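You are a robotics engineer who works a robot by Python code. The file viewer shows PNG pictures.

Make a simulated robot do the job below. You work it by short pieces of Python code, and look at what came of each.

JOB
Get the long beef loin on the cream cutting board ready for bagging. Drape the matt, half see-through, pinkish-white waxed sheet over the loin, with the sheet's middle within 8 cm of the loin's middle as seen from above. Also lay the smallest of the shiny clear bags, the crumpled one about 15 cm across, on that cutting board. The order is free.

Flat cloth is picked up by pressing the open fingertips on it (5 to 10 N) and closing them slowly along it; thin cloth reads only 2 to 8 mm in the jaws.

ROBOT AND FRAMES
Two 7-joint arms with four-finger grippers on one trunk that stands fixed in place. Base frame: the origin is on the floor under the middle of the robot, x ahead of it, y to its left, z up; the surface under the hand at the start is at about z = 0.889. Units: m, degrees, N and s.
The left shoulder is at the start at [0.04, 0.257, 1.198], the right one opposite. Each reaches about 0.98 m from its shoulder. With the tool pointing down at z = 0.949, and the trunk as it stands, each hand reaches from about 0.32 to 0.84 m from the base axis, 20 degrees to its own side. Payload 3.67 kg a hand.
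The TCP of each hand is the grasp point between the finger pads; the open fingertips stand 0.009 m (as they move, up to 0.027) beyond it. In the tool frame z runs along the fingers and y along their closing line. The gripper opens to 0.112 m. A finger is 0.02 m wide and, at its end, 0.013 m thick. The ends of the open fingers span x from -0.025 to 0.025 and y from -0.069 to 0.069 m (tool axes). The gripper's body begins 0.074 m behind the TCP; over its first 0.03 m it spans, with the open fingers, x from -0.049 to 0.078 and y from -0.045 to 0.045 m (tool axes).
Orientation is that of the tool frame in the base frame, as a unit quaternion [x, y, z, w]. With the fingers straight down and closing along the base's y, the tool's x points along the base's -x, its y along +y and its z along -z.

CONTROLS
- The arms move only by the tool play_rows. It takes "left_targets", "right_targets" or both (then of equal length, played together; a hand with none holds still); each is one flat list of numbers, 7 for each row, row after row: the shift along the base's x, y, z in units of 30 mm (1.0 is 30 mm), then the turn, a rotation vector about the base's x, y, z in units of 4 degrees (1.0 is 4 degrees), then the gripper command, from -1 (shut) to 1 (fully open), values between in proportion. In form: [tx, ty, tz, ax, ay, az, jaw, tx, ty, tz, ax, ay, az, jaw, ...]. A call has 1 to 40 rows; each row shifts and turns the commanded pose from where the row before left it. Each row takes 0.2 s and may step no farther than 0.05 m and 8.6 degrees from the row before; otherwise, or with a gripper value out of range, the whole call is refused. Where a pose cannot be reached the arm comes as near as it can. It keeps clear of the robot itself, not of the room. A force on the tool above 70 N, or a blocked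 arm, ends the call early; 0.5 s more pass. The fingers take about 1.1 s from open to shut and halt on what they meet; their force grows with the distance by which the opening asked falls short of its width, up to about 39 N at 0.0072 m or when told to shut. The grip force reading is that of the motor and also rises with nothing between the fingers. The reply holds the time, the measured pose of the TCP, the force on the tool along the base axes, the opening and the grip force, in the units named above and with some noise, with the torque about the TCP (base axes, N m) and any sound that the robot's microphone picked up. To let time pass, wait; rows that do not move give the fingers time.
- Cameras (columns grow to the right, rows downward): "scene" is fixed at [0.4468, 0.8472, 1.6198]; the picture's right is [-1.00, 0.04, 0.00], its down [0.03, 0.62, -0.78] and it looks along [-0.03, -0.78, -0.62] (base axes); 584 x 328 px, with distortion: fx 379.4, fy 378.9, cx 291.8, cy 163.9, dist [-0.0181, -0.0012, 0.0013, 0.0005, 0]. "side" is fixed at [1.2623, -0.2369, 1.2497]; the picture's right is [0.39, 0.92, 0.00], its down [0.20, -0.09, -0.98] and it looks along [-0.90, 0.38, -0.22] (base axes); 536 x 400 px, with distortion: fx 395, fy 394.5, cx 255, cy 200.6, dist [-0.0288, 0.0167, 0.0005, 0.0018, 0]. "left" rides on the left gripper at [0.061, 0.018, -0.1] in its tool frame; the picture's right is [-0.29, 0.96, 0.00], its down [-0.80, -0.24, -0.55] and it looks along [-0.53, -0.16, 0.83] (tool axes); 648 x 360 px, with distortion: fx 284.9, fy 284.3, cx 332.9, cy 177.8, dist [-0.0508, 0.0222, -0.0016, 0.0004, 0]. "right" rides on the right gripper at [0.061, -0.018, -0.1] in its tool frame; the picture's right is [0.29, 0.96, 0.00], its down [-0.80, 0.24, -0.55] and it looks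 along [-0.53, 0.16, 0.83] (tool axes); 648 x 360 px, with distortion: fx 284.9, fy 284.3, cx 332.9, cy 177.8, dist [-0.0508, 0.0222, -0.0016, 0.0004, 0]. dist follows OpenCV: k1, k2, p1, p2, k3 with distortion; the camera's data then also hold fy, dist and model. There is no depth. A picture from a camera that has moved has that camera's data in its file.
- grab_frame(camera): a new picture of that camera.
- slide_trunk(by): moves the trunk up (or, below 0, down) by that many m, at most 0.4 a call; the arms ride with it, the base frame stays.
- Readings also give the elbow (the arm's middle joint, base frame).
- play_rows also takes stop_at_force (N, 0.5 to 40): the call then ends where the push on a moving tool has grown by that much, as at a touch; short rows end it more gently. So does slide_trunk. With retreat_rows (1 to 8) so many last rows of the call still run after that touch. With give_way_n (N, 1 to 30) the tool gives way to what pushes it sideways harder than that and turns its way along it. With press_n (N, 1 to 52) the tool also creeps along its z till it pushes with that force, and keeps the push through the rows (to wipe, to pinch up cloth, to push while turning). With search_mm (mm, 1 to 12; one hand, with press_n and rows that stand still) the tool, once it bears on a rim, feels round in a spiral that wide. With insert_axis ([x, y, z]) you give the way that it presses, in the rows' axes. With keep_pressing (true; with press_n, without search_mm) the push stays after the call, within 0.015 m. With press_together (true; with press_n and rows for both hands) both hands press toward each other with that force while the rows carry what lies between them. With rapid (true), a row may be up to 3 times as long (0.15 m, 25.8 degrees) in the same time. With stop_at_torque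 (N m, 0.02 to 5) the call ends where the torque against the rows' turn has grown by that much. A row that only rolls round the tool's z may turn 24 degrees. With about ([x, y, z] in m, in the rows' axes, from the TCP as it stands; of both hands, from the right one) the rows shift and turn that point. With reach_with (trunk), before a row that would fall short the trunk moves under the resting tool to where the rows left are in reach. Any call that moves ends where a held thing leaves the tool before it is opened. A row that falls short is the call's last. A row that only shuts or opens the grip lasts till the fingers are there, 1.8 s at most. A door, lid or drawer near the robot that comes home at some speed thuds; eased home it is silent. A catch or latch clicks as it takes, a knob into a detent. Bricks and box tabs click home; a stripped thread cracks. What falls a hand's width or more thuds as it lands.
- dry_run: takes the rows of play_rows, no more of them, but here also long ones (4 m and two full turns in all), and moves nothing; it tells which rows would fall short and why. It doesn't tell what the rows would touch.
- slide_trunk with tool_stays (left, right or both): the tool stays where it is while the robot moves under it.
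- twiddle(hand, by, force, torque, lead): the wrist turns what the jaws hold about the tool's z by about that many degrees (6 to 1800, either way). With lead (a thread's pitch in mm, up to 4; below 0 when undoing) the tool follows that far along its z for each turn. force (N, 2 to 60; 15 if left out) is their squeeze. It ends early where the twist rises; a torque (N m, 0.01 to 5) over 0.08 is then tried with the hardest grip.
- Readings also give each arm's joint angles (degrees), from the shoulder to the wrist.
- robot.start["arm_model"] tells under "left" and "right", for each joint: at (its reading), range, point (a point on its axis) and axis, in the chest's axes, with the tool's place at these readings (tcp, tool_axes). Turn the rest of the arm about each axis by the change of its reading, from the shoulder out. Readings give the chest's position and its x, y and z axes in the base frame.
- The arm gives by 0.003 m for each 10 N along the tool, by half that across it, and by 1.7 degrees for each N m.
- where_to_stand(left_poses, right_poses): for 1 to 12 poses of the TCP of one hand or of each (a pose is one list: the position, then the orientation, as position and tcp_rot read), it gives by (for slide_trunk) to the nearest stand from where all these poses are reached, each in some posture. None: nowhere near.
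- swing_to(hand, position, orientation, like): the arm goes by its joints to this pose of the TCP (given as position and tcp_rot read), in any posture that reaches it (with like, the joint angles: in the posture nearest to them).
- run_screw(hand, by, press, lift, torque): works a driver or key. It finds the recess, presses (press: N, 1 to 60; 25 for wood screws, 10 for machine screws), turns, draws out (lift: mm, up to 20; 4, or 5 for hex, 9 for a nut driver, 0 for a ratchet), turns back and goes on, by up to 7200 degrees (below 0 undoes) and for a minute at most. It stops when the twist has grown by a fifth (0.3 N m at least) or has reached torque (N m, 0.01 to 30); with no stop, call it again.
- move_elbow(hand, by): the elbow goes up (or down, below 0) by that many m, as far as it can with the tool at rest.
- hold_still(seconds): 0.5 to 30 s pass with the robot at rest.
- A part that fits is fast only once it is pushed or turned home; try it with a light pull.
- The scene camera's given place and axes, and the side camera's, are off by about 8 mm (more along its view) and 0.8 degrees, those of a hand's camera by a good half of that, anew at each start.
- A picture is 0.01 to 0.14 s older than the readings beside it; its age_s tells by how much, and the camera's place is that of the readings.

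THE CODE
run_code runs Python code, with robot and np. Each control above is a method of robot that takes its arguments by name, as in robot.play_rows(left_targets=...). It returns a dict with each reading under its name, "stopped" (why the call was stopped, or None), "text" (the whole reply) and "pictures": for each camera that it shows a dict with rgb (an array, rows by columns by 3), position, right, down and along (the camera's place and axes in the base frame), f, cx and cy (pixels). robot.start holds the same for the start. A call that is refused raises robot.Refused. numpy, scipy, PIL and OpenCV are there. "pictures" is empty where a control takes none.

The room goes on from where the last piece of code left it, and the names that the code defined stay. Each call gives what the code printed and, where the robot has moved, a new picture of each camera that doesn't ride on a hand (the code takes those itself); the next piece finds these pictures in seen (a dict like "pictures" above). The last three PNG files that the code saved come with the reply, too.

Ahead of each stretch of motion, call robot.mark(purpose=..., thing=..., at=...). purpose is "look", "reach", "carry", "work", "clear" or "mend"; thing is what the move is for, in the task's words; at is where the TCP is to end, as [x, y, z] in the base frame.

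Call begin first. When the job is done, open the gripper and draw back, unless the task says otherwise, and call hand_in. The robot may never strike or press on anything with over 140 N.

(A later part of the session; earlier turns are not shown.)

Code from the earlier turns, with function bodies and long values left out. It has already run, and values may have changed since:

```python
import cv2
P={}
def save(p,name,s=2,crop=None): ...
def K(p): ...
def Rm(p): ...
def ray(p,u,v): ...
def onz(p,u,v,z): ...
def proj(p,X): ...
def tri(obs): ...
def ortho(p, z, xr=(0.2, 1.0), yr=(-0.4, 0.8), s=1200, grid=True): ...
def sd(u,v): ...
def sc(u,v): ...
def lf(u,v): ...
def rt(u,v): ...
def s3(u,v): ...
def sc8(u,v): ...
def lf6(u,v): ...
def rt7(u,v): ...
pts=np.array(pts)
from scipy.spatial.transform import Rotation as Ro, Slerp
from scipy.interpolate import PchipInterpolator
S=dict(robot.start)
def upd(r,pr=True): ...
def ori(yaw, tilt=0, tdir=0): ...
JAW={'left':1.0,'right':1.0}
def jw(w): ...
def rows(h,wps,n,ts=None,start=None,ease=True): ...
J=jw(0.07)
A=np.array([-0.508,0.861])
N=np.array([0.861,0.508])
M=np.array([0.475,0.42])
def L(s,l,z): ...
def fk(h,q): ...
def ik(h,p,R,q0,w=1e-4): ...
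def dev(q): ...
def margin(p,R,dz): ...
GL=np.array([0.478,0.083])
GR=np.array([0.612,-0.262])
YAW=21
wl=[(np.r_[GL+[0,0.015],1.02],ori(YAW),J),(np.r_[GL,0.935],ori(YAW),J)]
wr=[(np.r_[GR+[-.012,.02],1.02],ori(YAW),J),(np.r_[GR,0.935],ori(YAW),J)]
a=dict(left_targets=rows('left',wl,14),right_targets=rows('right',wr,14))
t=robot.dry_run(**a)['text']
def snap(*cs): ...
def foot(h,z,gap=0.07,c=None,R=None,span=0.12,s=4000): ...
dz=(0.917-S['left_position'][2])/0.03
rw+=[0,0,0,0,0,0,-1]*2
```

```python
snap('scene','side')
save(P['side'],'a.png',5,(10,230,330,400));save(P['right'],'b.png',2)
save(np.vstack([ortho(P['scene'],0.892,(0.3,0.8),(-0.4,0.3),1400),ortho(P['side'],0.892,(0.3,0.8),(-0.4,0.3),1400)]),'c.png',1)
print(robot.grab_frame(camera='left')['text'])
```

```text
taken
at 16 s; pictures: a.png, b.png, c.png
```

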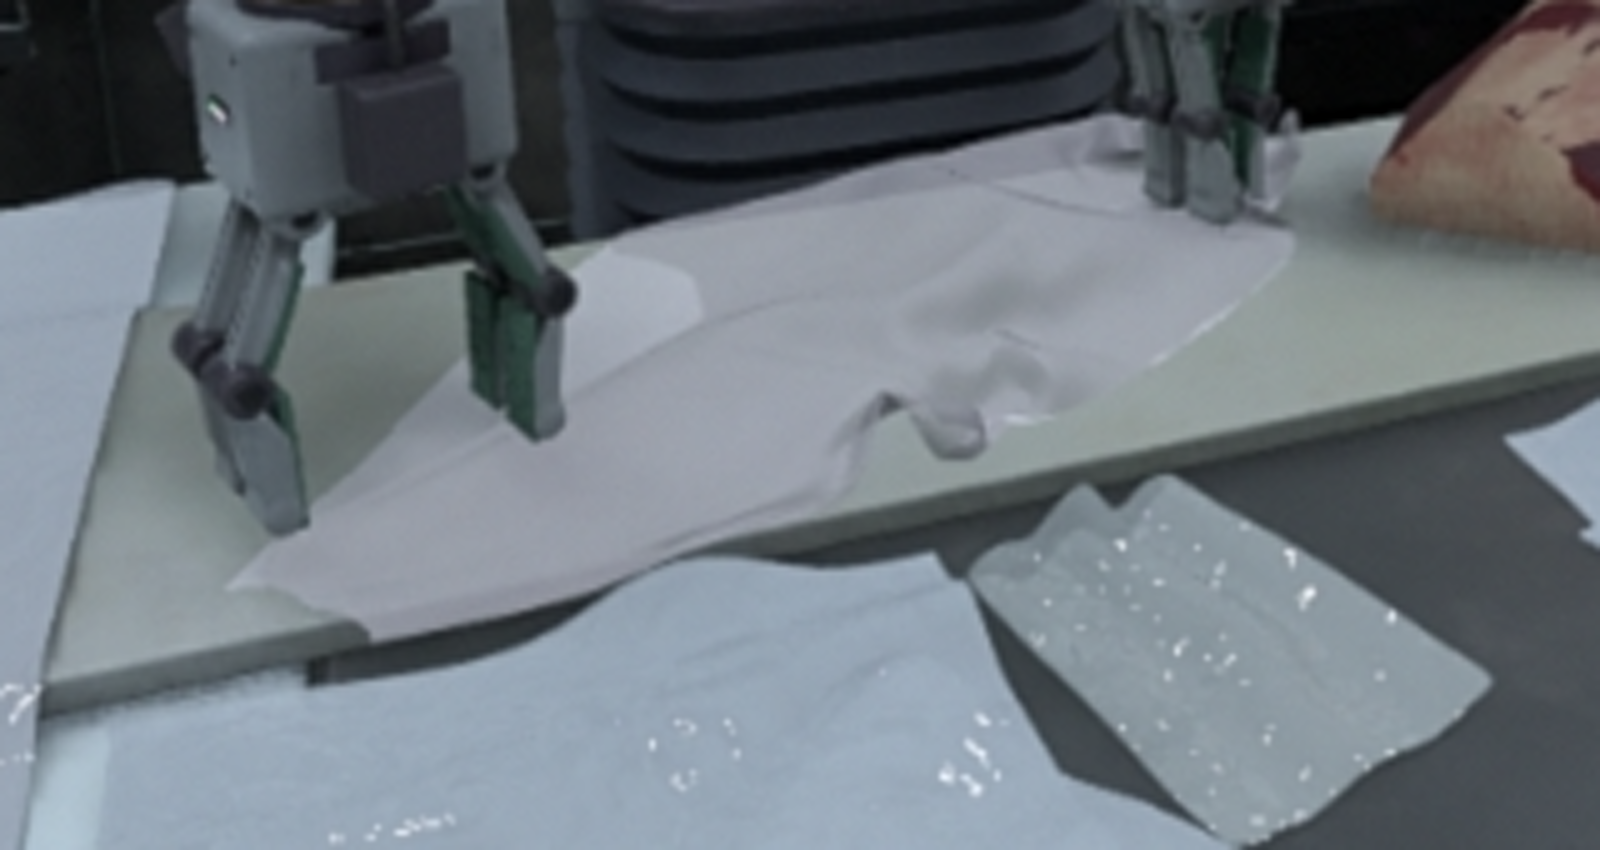

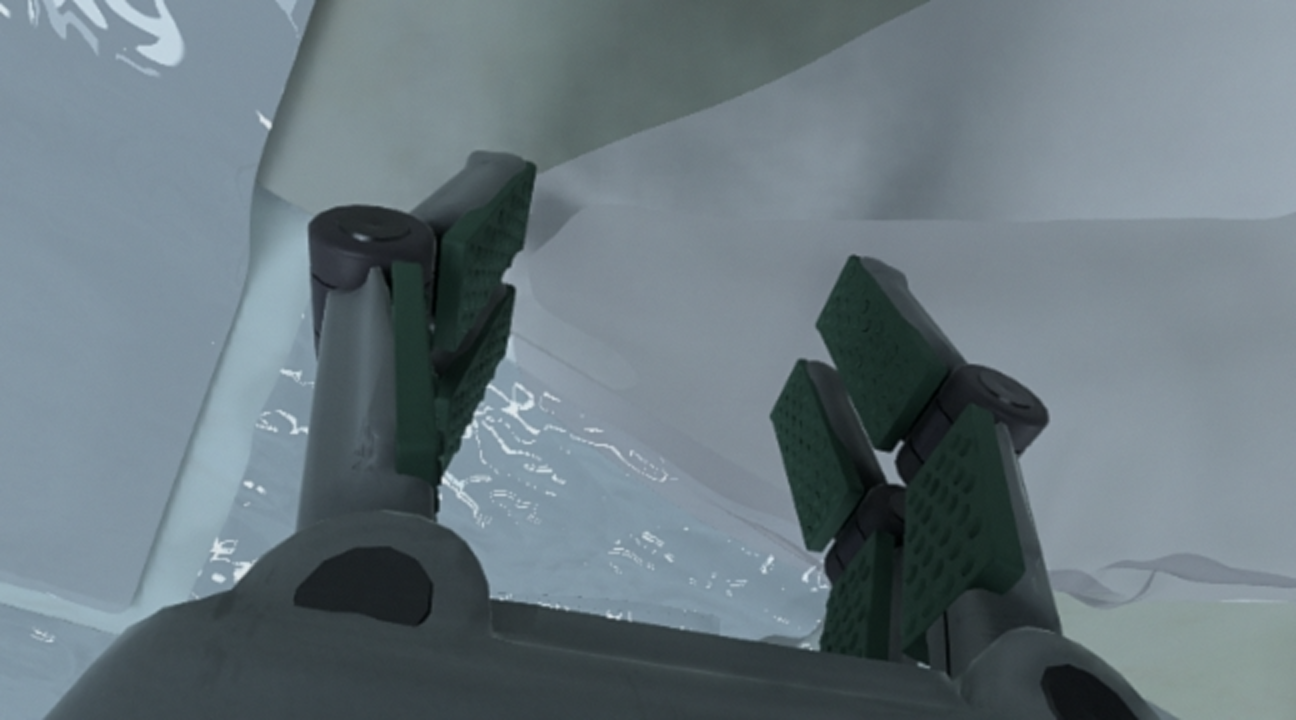

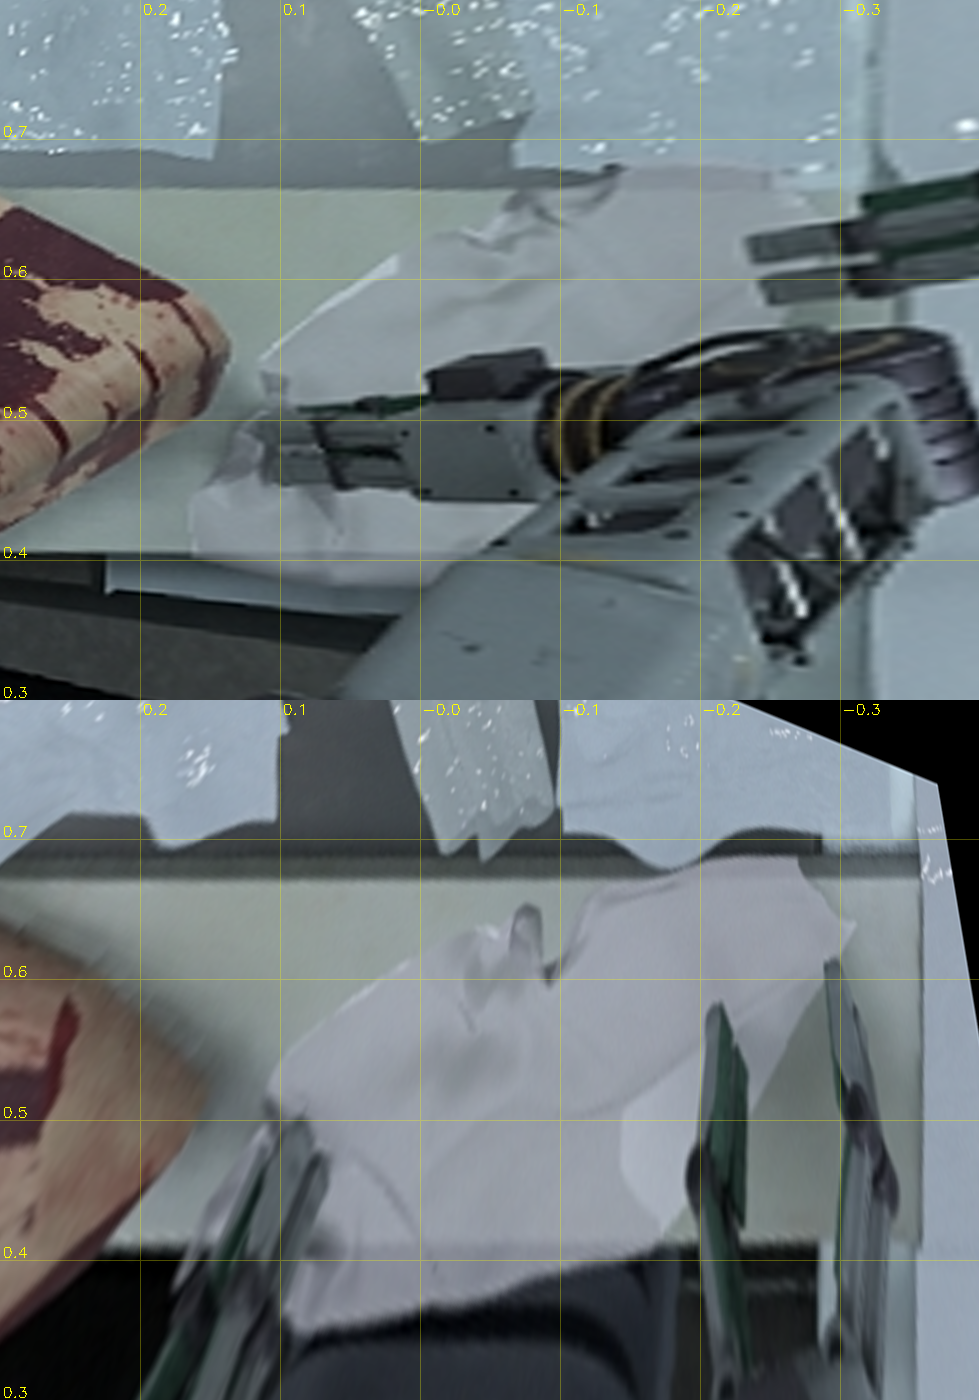

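```python
GR=np.array([0.612,-0.228]);u=(GL-GR)/np.linalg.norm(GL-GR)
robot.mark(purpose='reach',thing='waxed sheet',at=[*map(float,GR+u*0.032),0.917])
wr=[(np.r_[GR+[0,-0.006],0.930],ori(22.5),J),(np.r_[GR,0.917],ori(23),J)]
upd(robot.play_rows(right_targets=rows('right',wr,5)),False)
print(S['right_position'],S['right_ft_force'])
rw=[0,0,0,0,0,0,J]*3
for j in np.linspace(J,-1,15)[1:]: rw+=[*map(float,u*0.032/14/0.03),0,0,0,0,float(j)]
rw+=[0,0,0,0,0,0,-1]*2
upd(robot.play_rows(right_targets=rw,press_n=7));JAW['right']=-1
snap('left','right','side');save(P['right'],'a.png',2);save(P['side'],'b.png',5,(10,230,330,400))
```

```text
[0.6096, -0.2273, 0.9164] [0.5, -0.1, -0.2]
t: 22.2
left_position: [0.4778, 0.0836, 0.9179]
left_tcp_rot: [-0.182, 0.983, 0.0, 0.001]
left_ft_force: [0.3, 0.0, 7.5]
left_mean force: [-0.44, 0.04, 7.53]
left_torque: [0.08, -0.06, -0.04]
left_finger_gap: 0.0058
left_grasp_force: 11.2
left_joint angles: [-55.5, 146.5, 59.5, 113.5, 112.8, -71.0, 89.4]
left_elbow: [0.3048, 0.4275, 1.259]
right_position: [0.5983, -0.1973, 0.9171]
right_tcp_rot: [-0.202, 0.979, -0.002, 0.001]
right_ft_force: [1.5, -0.1, 7.5]
right_mean force: [0.55, -0.06, 6.43]
right_torque: [0.0, -0.01, 0.0]
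right_finger_gap: 0.0042
right_grasp_force: 39.4
right_joint angles: [103.0, 44.2, -101.0, 94.8, -81.3, 87.3, -153.8]
right_elbow: [0.3108, -0.4796, 1.1563]
right joints allow a turn about the tool's z of: [330.0, -10.0]
trunk travel left (down, up): [-0.219, 0.295]
chest position: [0.0046, -0.0008, 1.0968]
chest axes: [[1.0, 0.0, -0.0037], [0.0, 1.0, 0.0003], [0.0037, -0.0003, 1.0]]
at 22 s; pictures: scene, side, a.png, b.png
```

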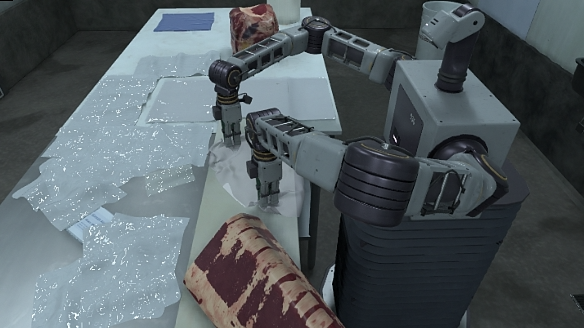

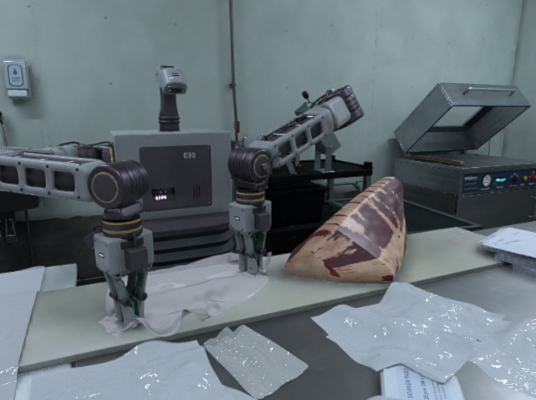

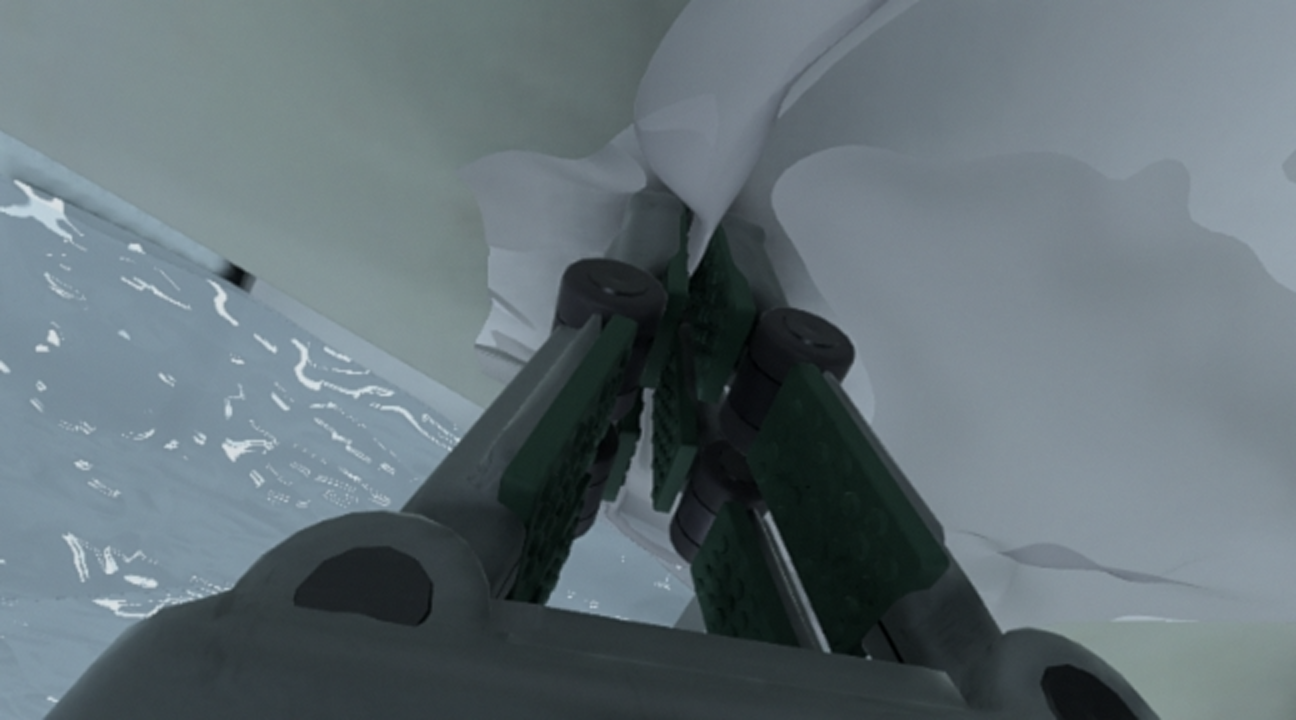

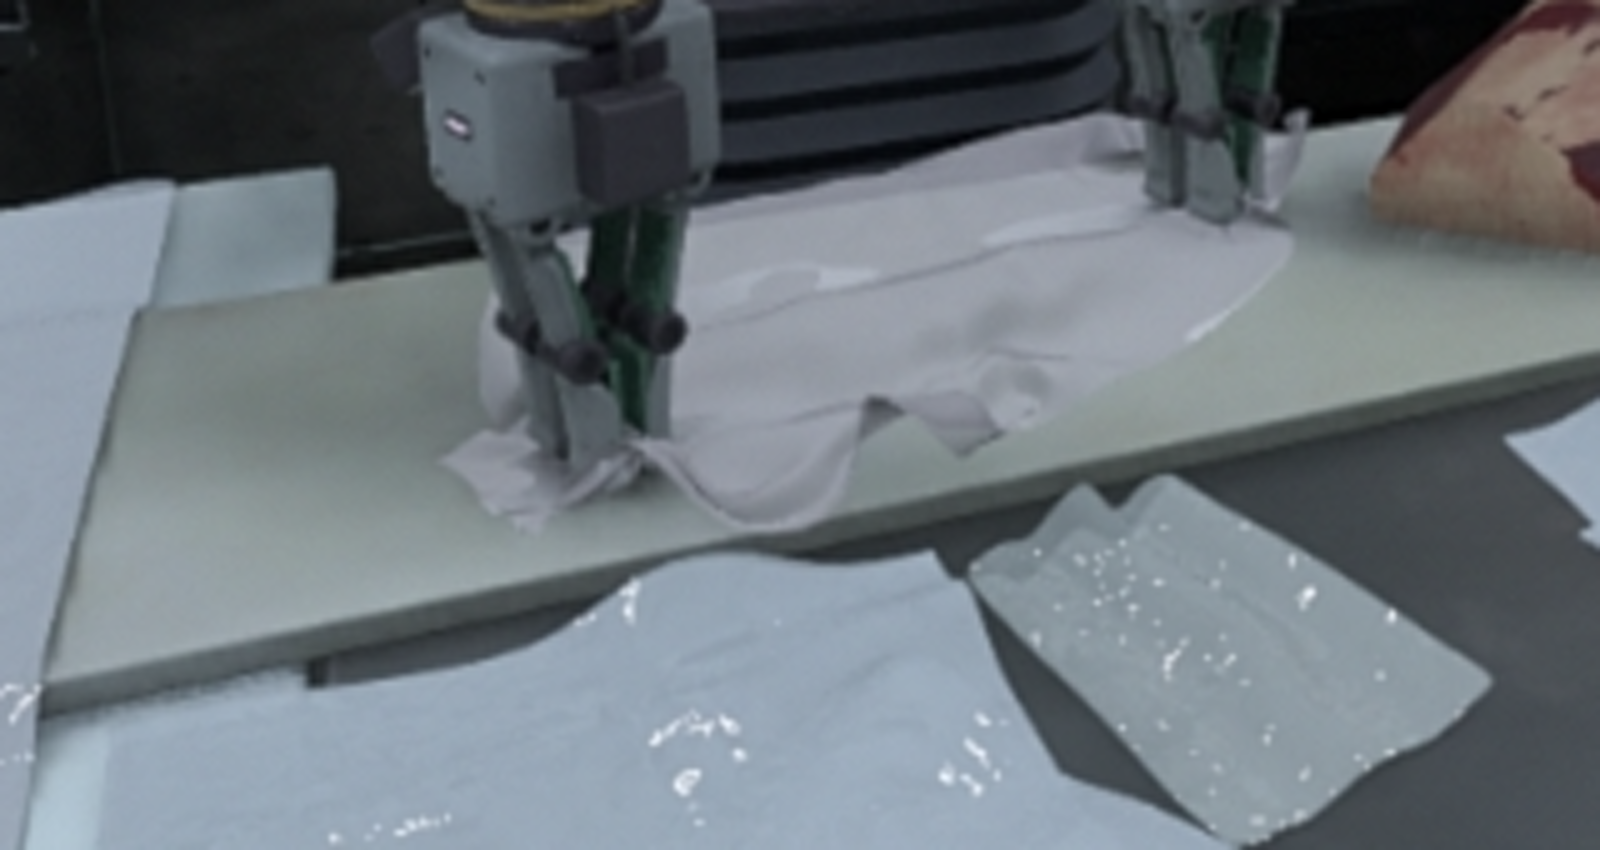

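```python
robot.mark(purpose='carry',thing='waxed sheet',at=[0.43,0.58,1.08])
upd(robot.slide_trunk(by=0.18))
snap('left','right','side','scene');save(P['side'],'a.png',4,(40,110,430,370));save(np.vstack([P['left']['rgb'],P['right']['rgb']]),'b.png',1.5);save(P['scene'],'c.png',4,(150,40,400,328))
```

```text
t: 25.1
left_position: [0.4782, 0.0839, 1.0935]
left_tcp_rot: [-0.181, 0.983, 0.0, -0.001]
left_ft_force: [0.2, -0.8, -0.6]
left_torque: [0.03, 0.0, -0.01]
left_finger_gap: 0.0047
left_grasp_force: 39.0
left_joint angles: [-55.7, 146.4, 59.3, 113.8, 112.6, -70.7, 89.5]
left_elbow: [0.3065, 0.4266, 1.4399]
right_position: [0.5985, -0.1981, 1.0918]
right_tcp_rot: [-0.202, 0.979, -0.001, -0.001]
right_ft_force: [-0.2, 0.9, 0.3]
right_torque: [0.06, 0.02, -0.01]
right_finger_gap: 0.0042
right_grasp_force: 38.6
right_joint angles: [102.7, 44.4, -101.1, 95.0, -81.4, 87.0, -153.7]
right_elbow: [0.3089, -0.4815, 1.3335]
trunk travel left (down, up): [-0.399, 0.115]
chest position: [0.0057, 0.0, 1.2767]
chest axes: [[1.0, 0.0, -0.0052], [0.0, 1.0, 0.0005], [0.0052, -0.0005, 1.0]]
at 25 s; pictures: scene, side, a.png, b.png, c.png
```

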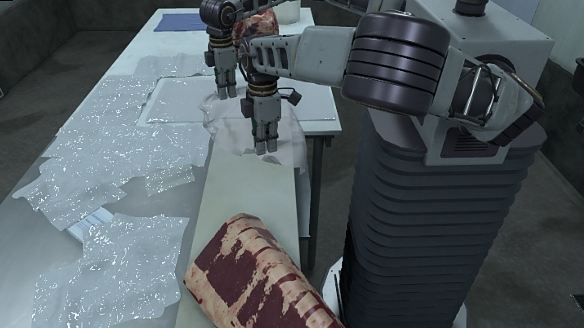

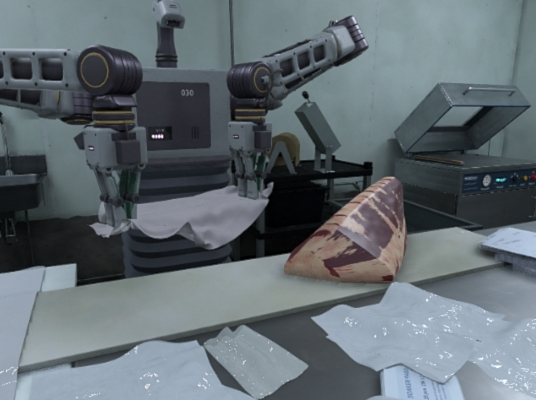

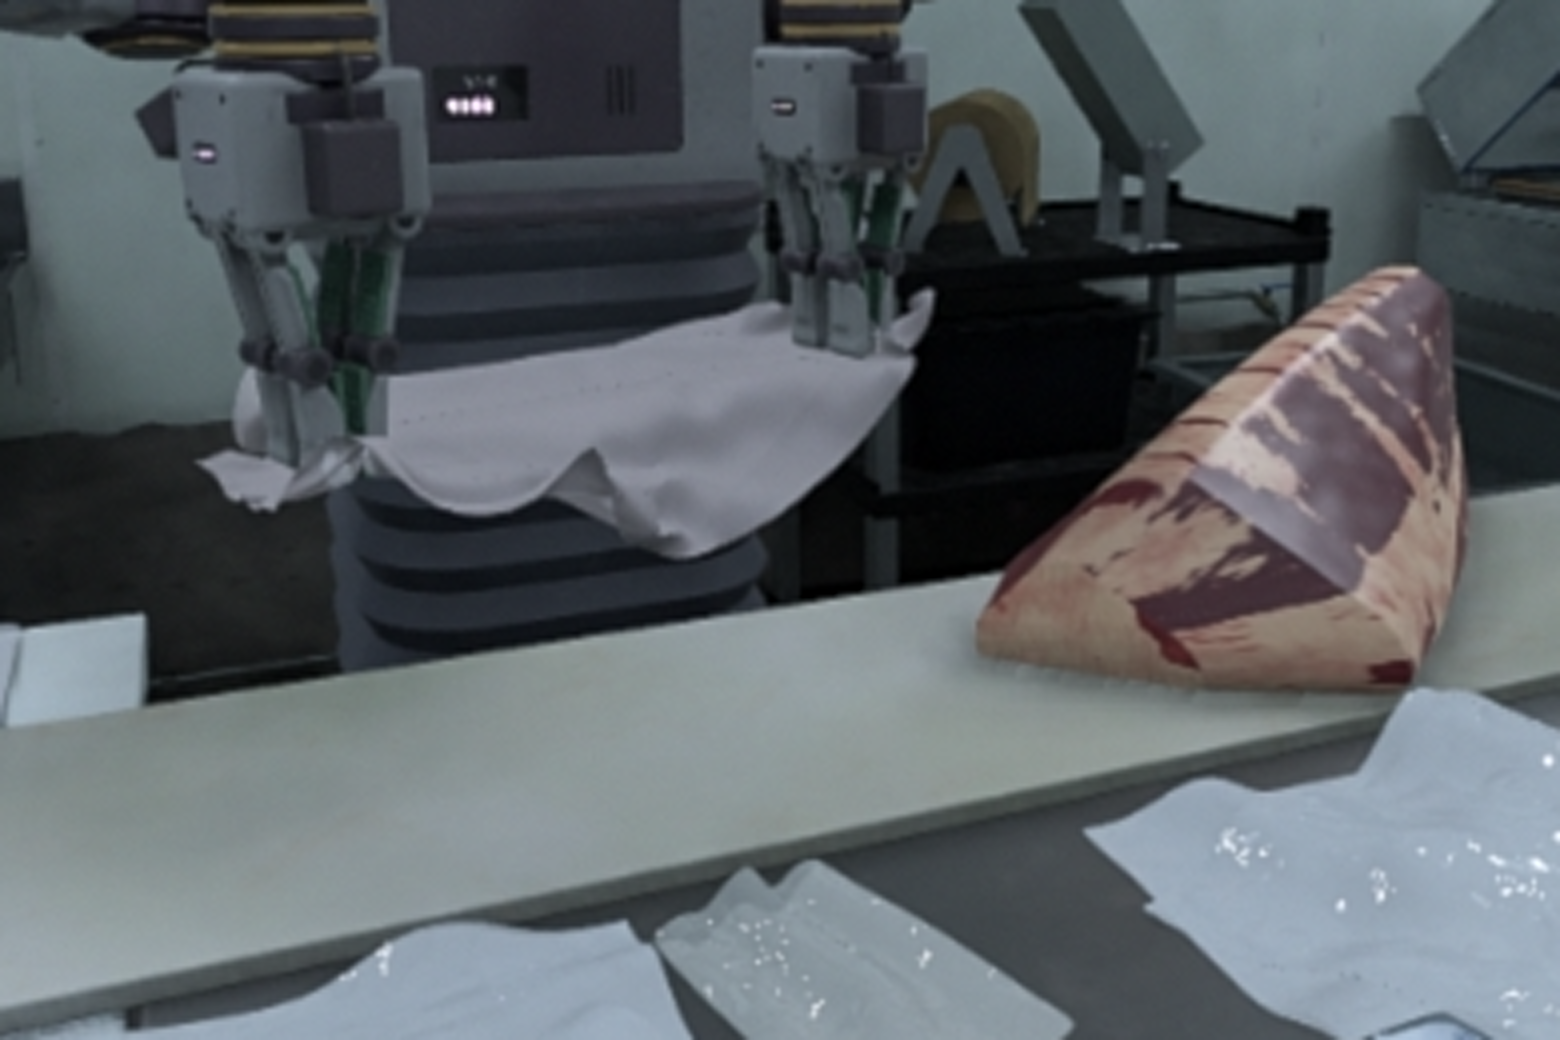

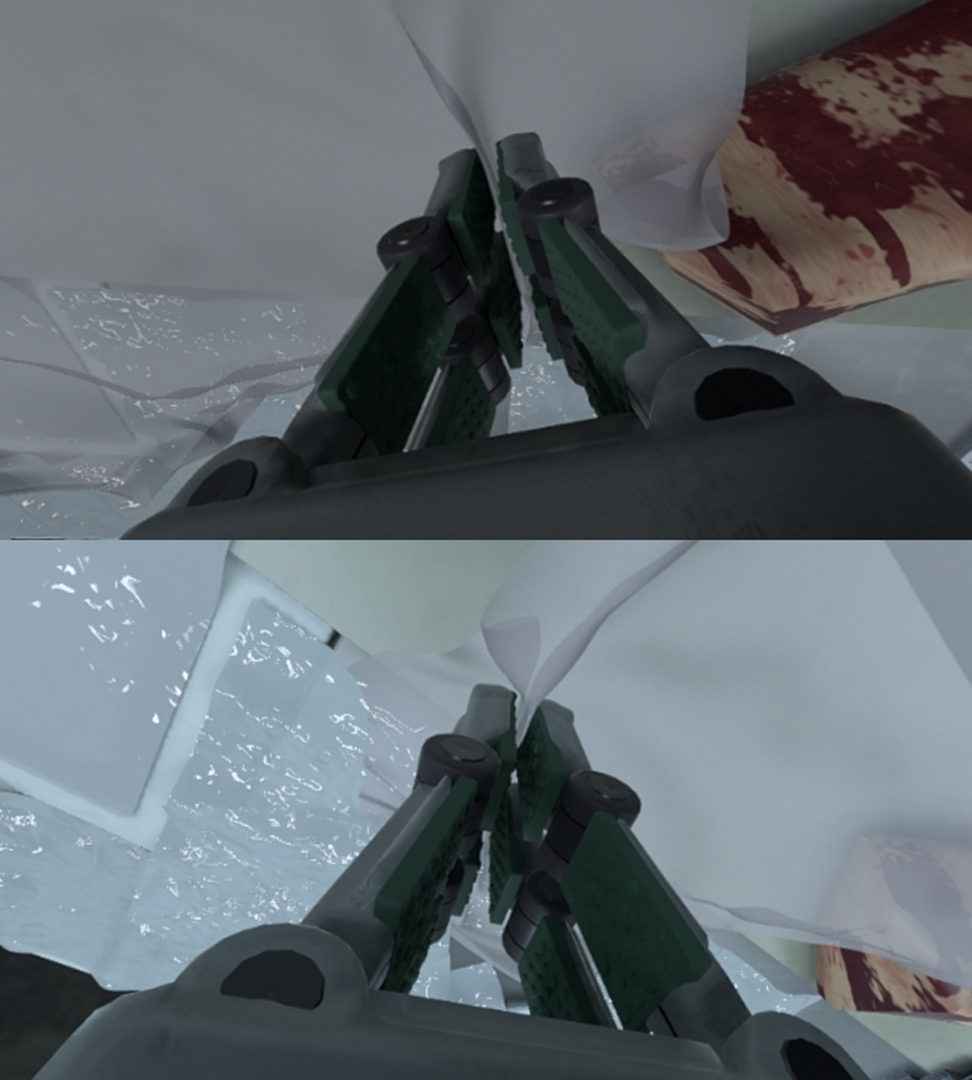

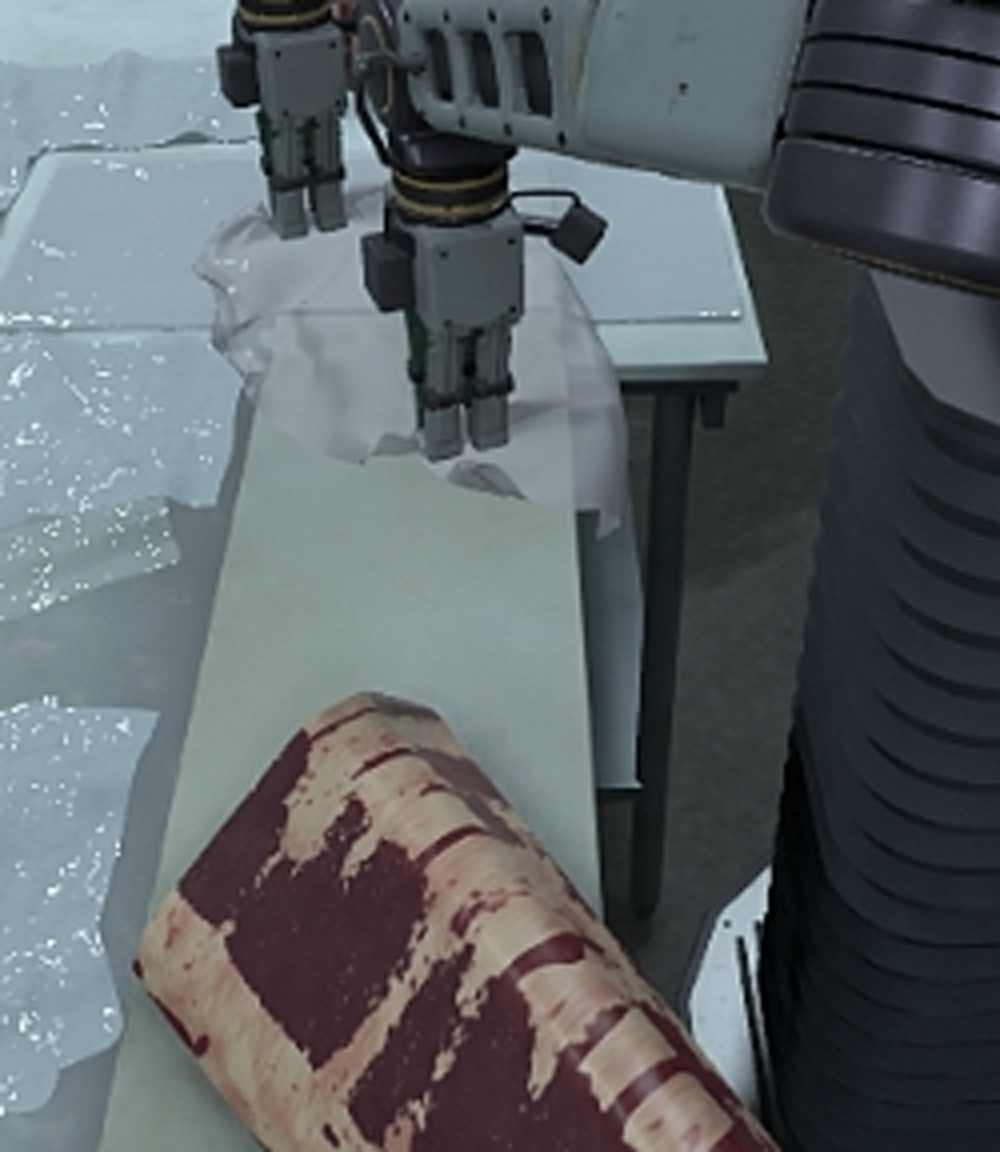

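```python
def sl(X): return np.array([(X[:2]-M)@A,(X[:2]-M)@N,X[2]])
for p in pts: print('crease',sl(p))
for o in [[sc8(605,265),lf6(672,367),rt7(1070,720)],[sc8(540,158),lf6(485,495),rt7(770,712)],[lf6(690,188),rt7(1190,552)],[lf6(478,405),rt7(815,620)],[lf6(600,290),rt7(1040,590)],[sc8(565,263),lf6(667,413),rt7(1020,760)],[sc8(662,447),lf6(975,210)],[sc8(710,468),lf6(1018,143)]]:
    X,e=tri(o);print(sl(X),e)
def pair(wps,n,ts=None,jaws=None):
    pl,pr=np.array(S['left_position']),np.array(S['right_position']);c0=(pl+pr)/2
    Ps=np.array([c0]+[w[0] for w in wps]);Rs=np.array([np.zeros(3)]+[w[1].as_rotvec() for w in wps])
    if ts is None: ts=np.r_[0,np.cumsum(np.linalg.norm(np.diff(Ps,axis=0),axis=1)+1e-6)]
    ts=np.array(ts,float);ts/=ts[-1]
    u=np.linspace(0,1,n+1);u=0.3*u+0.7*(0.5-0.5*np.cos(np.pi*u))
    c=PchipInterpolator(ts,Ps)(u);R=Ro.from_rotvec(PchipInterpolator(ts,Rs)(u))
    out={}
    for h,p in(('left',pl),('right',pr)):
        q=c+R.apply(p-c0);rw=[]
        for i in range(n): rw+=list((q[i+1]-q[i])/0.03)+list((R[i+1]*R[i].inv()).as_rotvec(degrees=True)/4)+[-1]
        out[h+'_targets']=[float(x) for x in rw];print(h,'ends',q[-1],sl(q[-1]))
    return out
def RR(yaw,pitch,roll):
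    return Ro.from_rotvec(np.r_[N,0]*np.radians(pitch))*Ro.from_rotvec(-np.r_[A,0]*np.radians(roll))*Ro.from_euler('z',yaw,degrees=True)
for roll in (0,5,9):
    a=pair([(np.array([0.515,0.09,1.165]),RR(1,5,0)),(L(-0.03,0.005,1.165),RR(3,9,roll)),(L(0,0.016,1.12),RR(3,9.5,roll)),(L(0,0.016,1.065),RR(3,9.5,roll))],26)
    print(roll,robot.dry_run(**a)['text'])
```

```text
crease [-0.171 -0.002  0.999]
crease [-0.125 -0.005  1.011]
crease [-0.046 -0.004  1.027]
crease [ 0.038 -0.002  1.041]
crease [ 0.089 -0.005  1.045]
crease [ 0.121 -0.003  1.05 ]
[-0.088 -0.026  1.018] [0.0033, 0.0013, 0.0028]
[-0.14  -0.033  1.005] [0.0034, 0.0003, 0.0031]
[-0.06  -0.052  1.004] [0.0017, 0.0017]
[-0.126 -0.049  0.995] [0.0012, 0.0012]
[-0.088 -0.05   1.004] [0.0017, 0.0017]
[-0.095 -0.018  1.017] [0.0033, 0.0017, 0.0027]
[-0.024 -0.006  1.027] [0.002, 0.002]
[-0.011 -0.011  1.03 ] [0.0019, 0.0019]
left ends [0.422 0.564 1.091] [0.151 0.028 1.091]
right ends [0.555 0.292 1.039] [-0.151  0.004  1.039]
0 right hand would fall short: row 20, 21 (row 20: joint 2 at its end (1 is at the shoulder); short by 0.003 m and 0.0 degrees; no clear posture reaches the last pose from here; with reach_with the robot looks for a place from which the rows are in reach)
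left ends [0.422 0.564 1.092] [0.15  0.028 1.092]
right ends [0.555 0.293 1.038] [-0.15   0.004  1.038]
5 every row is in reach
left ends [0.422 0.563 1.093] [0.15  0.028 1.093]
right ends [0.555 0.293 1.037] [-0.15   0.004  1.037]
9 every row is in reach
at 26 s; pictures: scene, side
```

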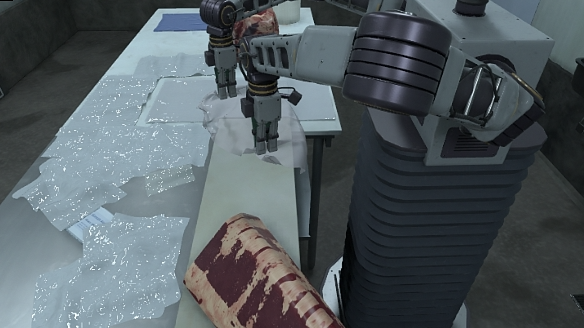

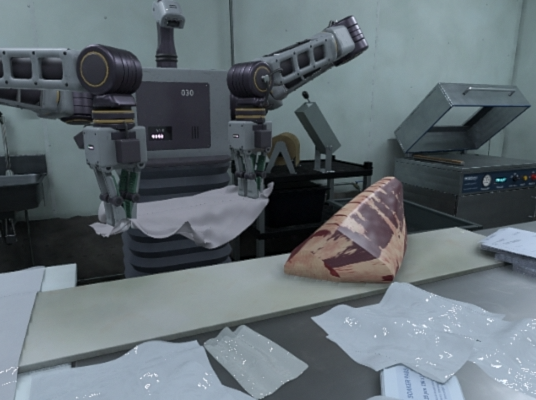

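```python
robot.mark(purpose='carry',thing='waxed sheet',at=[0.415,0.56,1.09])
a=pair([(np.array([0.515,0.09,1.165]),RR(1,5,0)),(L(-0.05,0.0,1.162),RR(3,9,5)),(L(0,0.008,1.115),RR(3,9.5,5))],22)
t=robot.dry_run(**a)['text'];print(t)
if 'every row' in t:
    upd(robot.play_rows(**a))
    snap('left','right','side','scene');save(P['side'],'a.png',6,(250,90,470,300));save(np.vstack([P['left']['rgb'],P['right']['rgb']]),'b.png',1.5);save(P['scene'],'c.png',5,(160,140,420,328))
```

```text
left ends [0.416 0.56  1.142] [0.15  0.02  1.142]
right ends [0.548 0.289 1.088] [-0.15  -0.004  1.088]
every row is in reach
t: 31.7
left_position: [0.4147, 0.5586, 1.1442]
left_tcp_rot: [-0.203, 0.974, 0.095, 0.014]
left_ft_force: [0.0, -0.3, -0.3]
left_torque: [-0.07, -0.01, -0.02]
left_finger_gap: 0.0047
left_grasp_force: 38.8
left_joint angles: [-32.1, 81.0, 48.6, 115.3, 78.7, -111.6, 39.2]
left_elbow: [0.0419, 0.6043, 1.2432]
right_position: [0.5466, 0.2888, 1.0885]
right_tcp_rot: [-0.222, 0.97, 0.093, 0.015]
right_ft_force: [-0.1, 0.5, -0.6]
right_torque: [-0.02, 0.0, -0.05]
right_finger_gap: 0.0042
right_grasp_force: 38.5
right_joint angles: [96.3, -18.6, -94.6, 49.1, -76.5, 79.1, -138.8]
right_elbow: [0.3601, -0.1143, 1.3128]
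left joints allow a turn about the tool's z of: [210.0, -130.0]
right joints allow a turn about the tool's z of: [310.0, -30.0]
trunk travel left (down, up): [-0.399, 0.115]
chest position: [0.0051, 0.0035, 1.2781]
chest axes: [[1.0, 0.0, -0.0041], [0.0, 1.0, -0.0032], [0.0041, 0.0032, 1.0]]
at 32 s; pictures: scene, side, a.png, b.png, c.png
```

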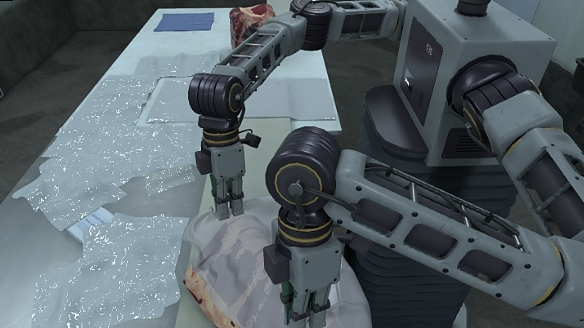

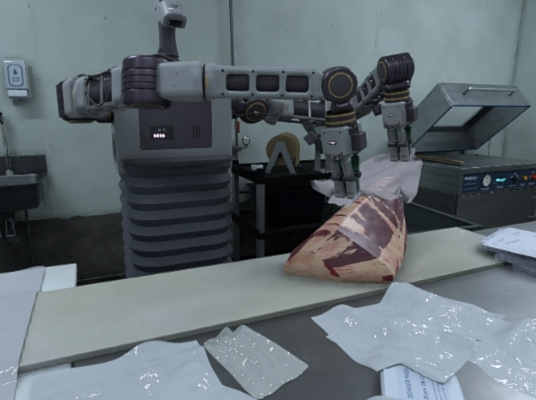

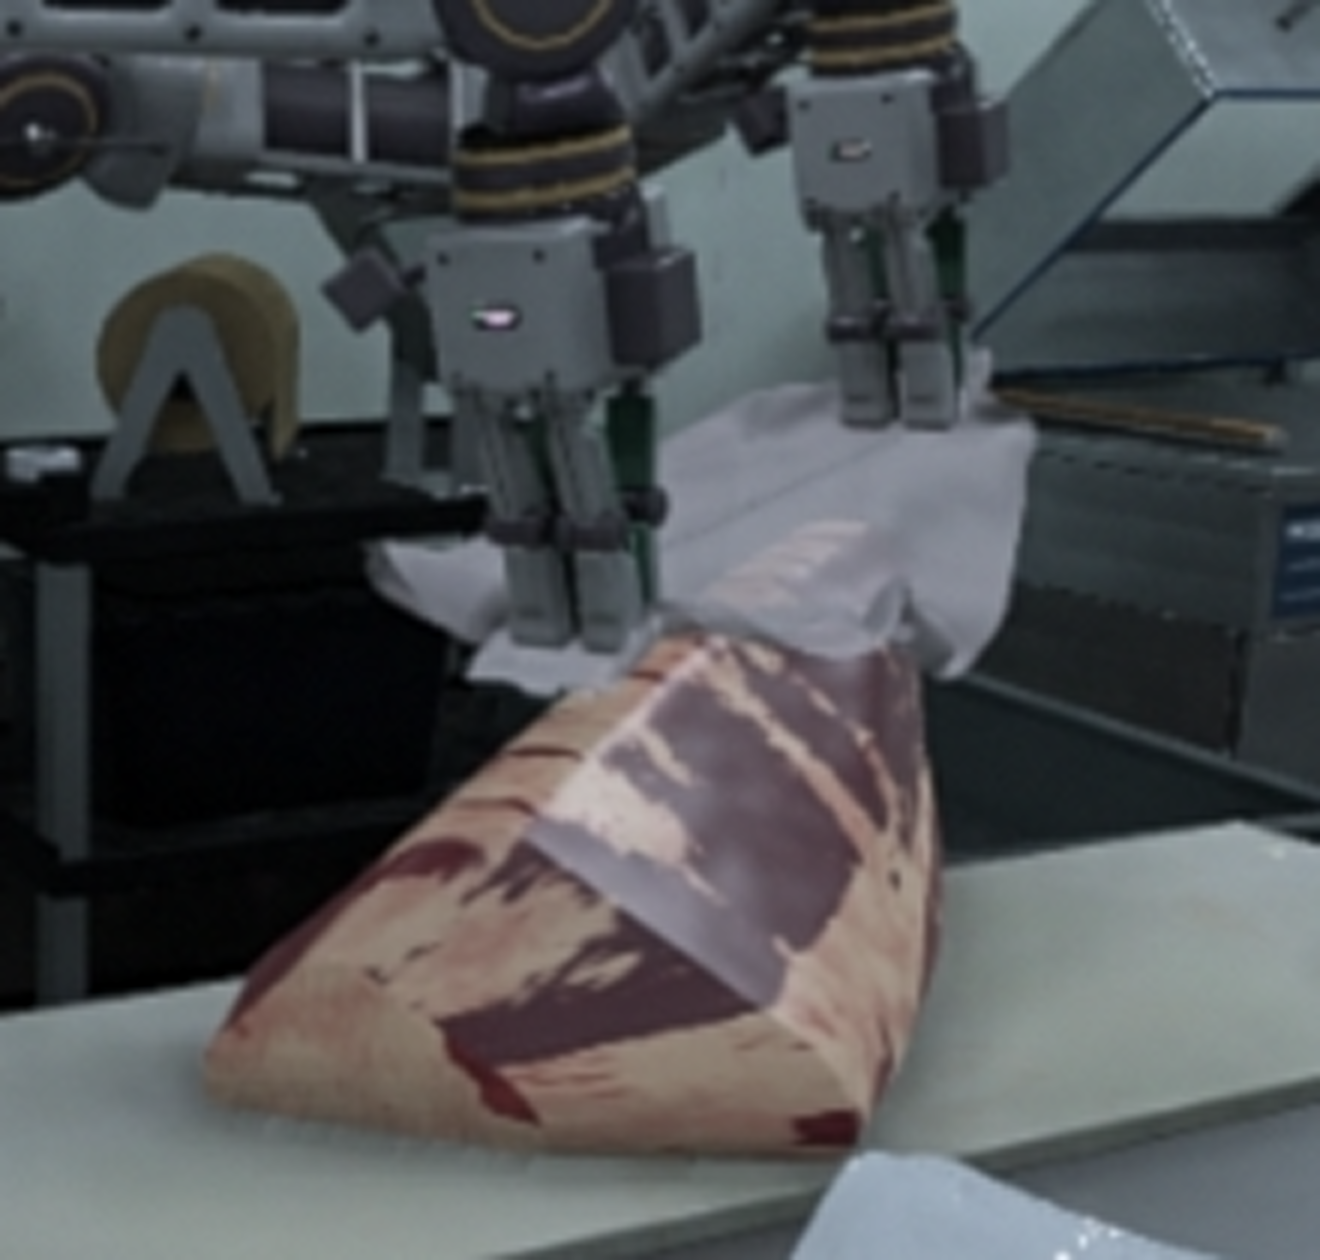

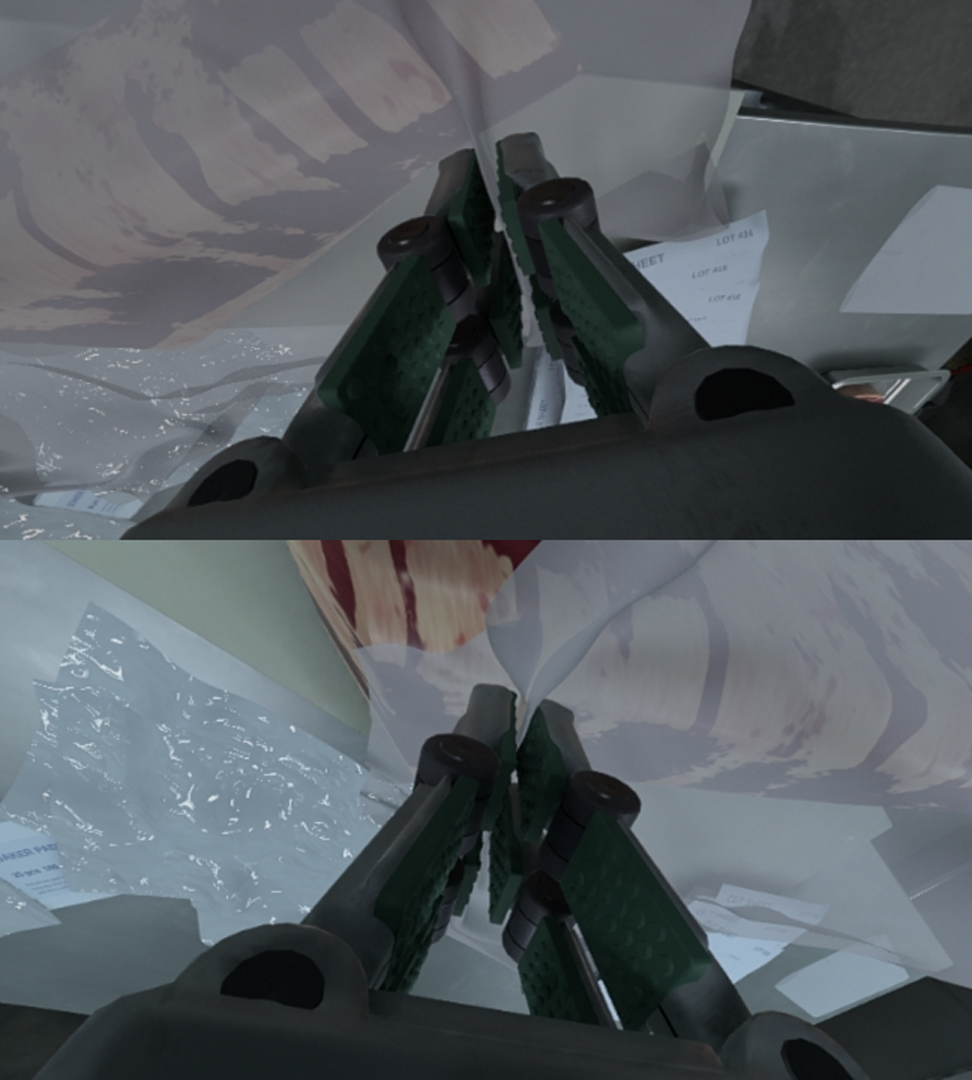

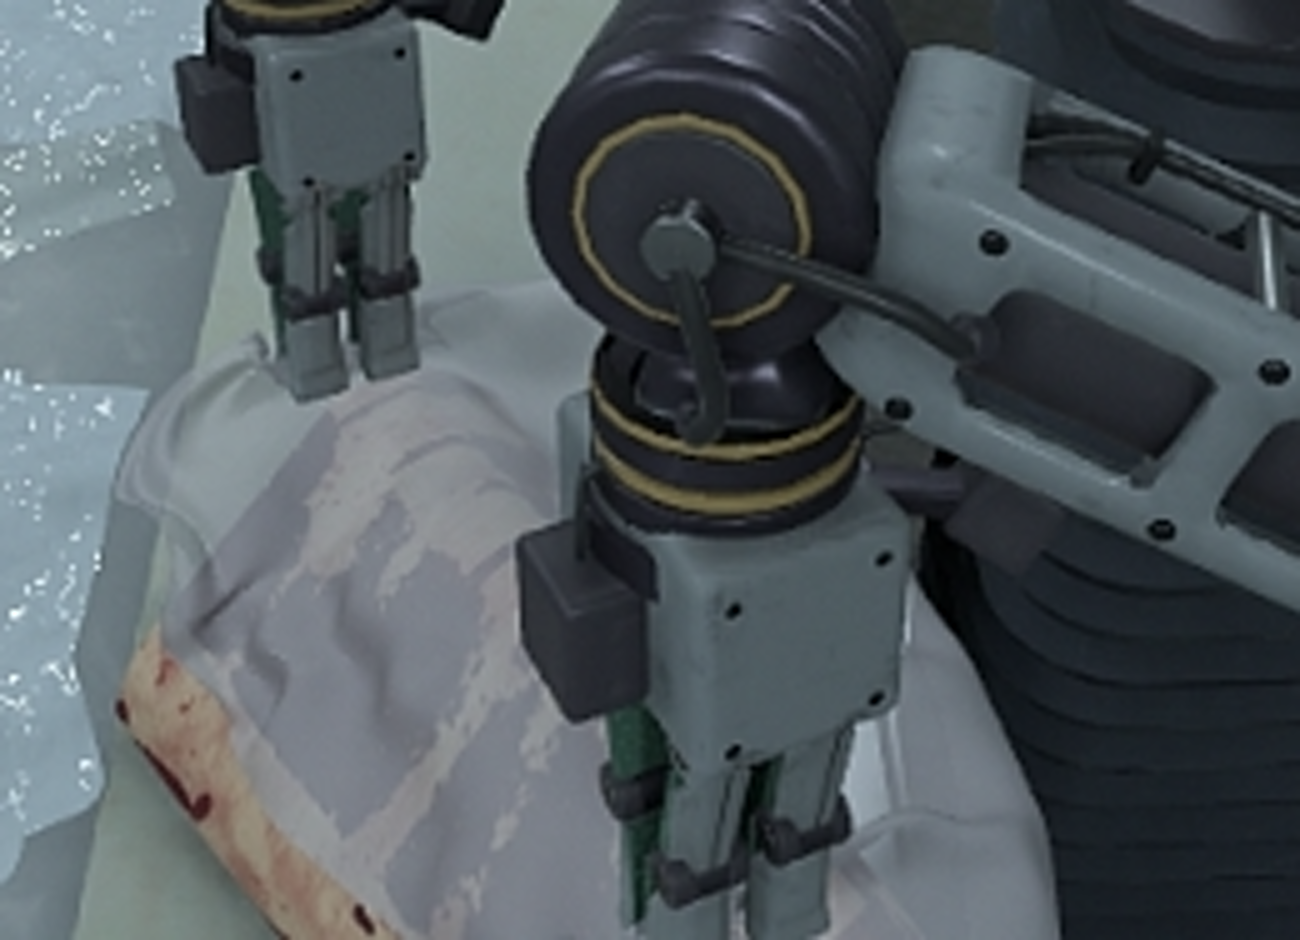

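```python
X,e=tri([(P['left'],387,46),sd(1000,100)]);print(X,sl(X),e)
im=P['left']['rgb'][:200,150:500].astype(float);im=np.clip((im-85)*4,0,255).astype(np.uint8);save(im,'a.png',4)
PH=dict(P)
```

```text
[0.37  0.597 1.062] [ 0.206 -0.     1.062] [0.0066, 0.0066]
at 32 s; pictures: a.png
```

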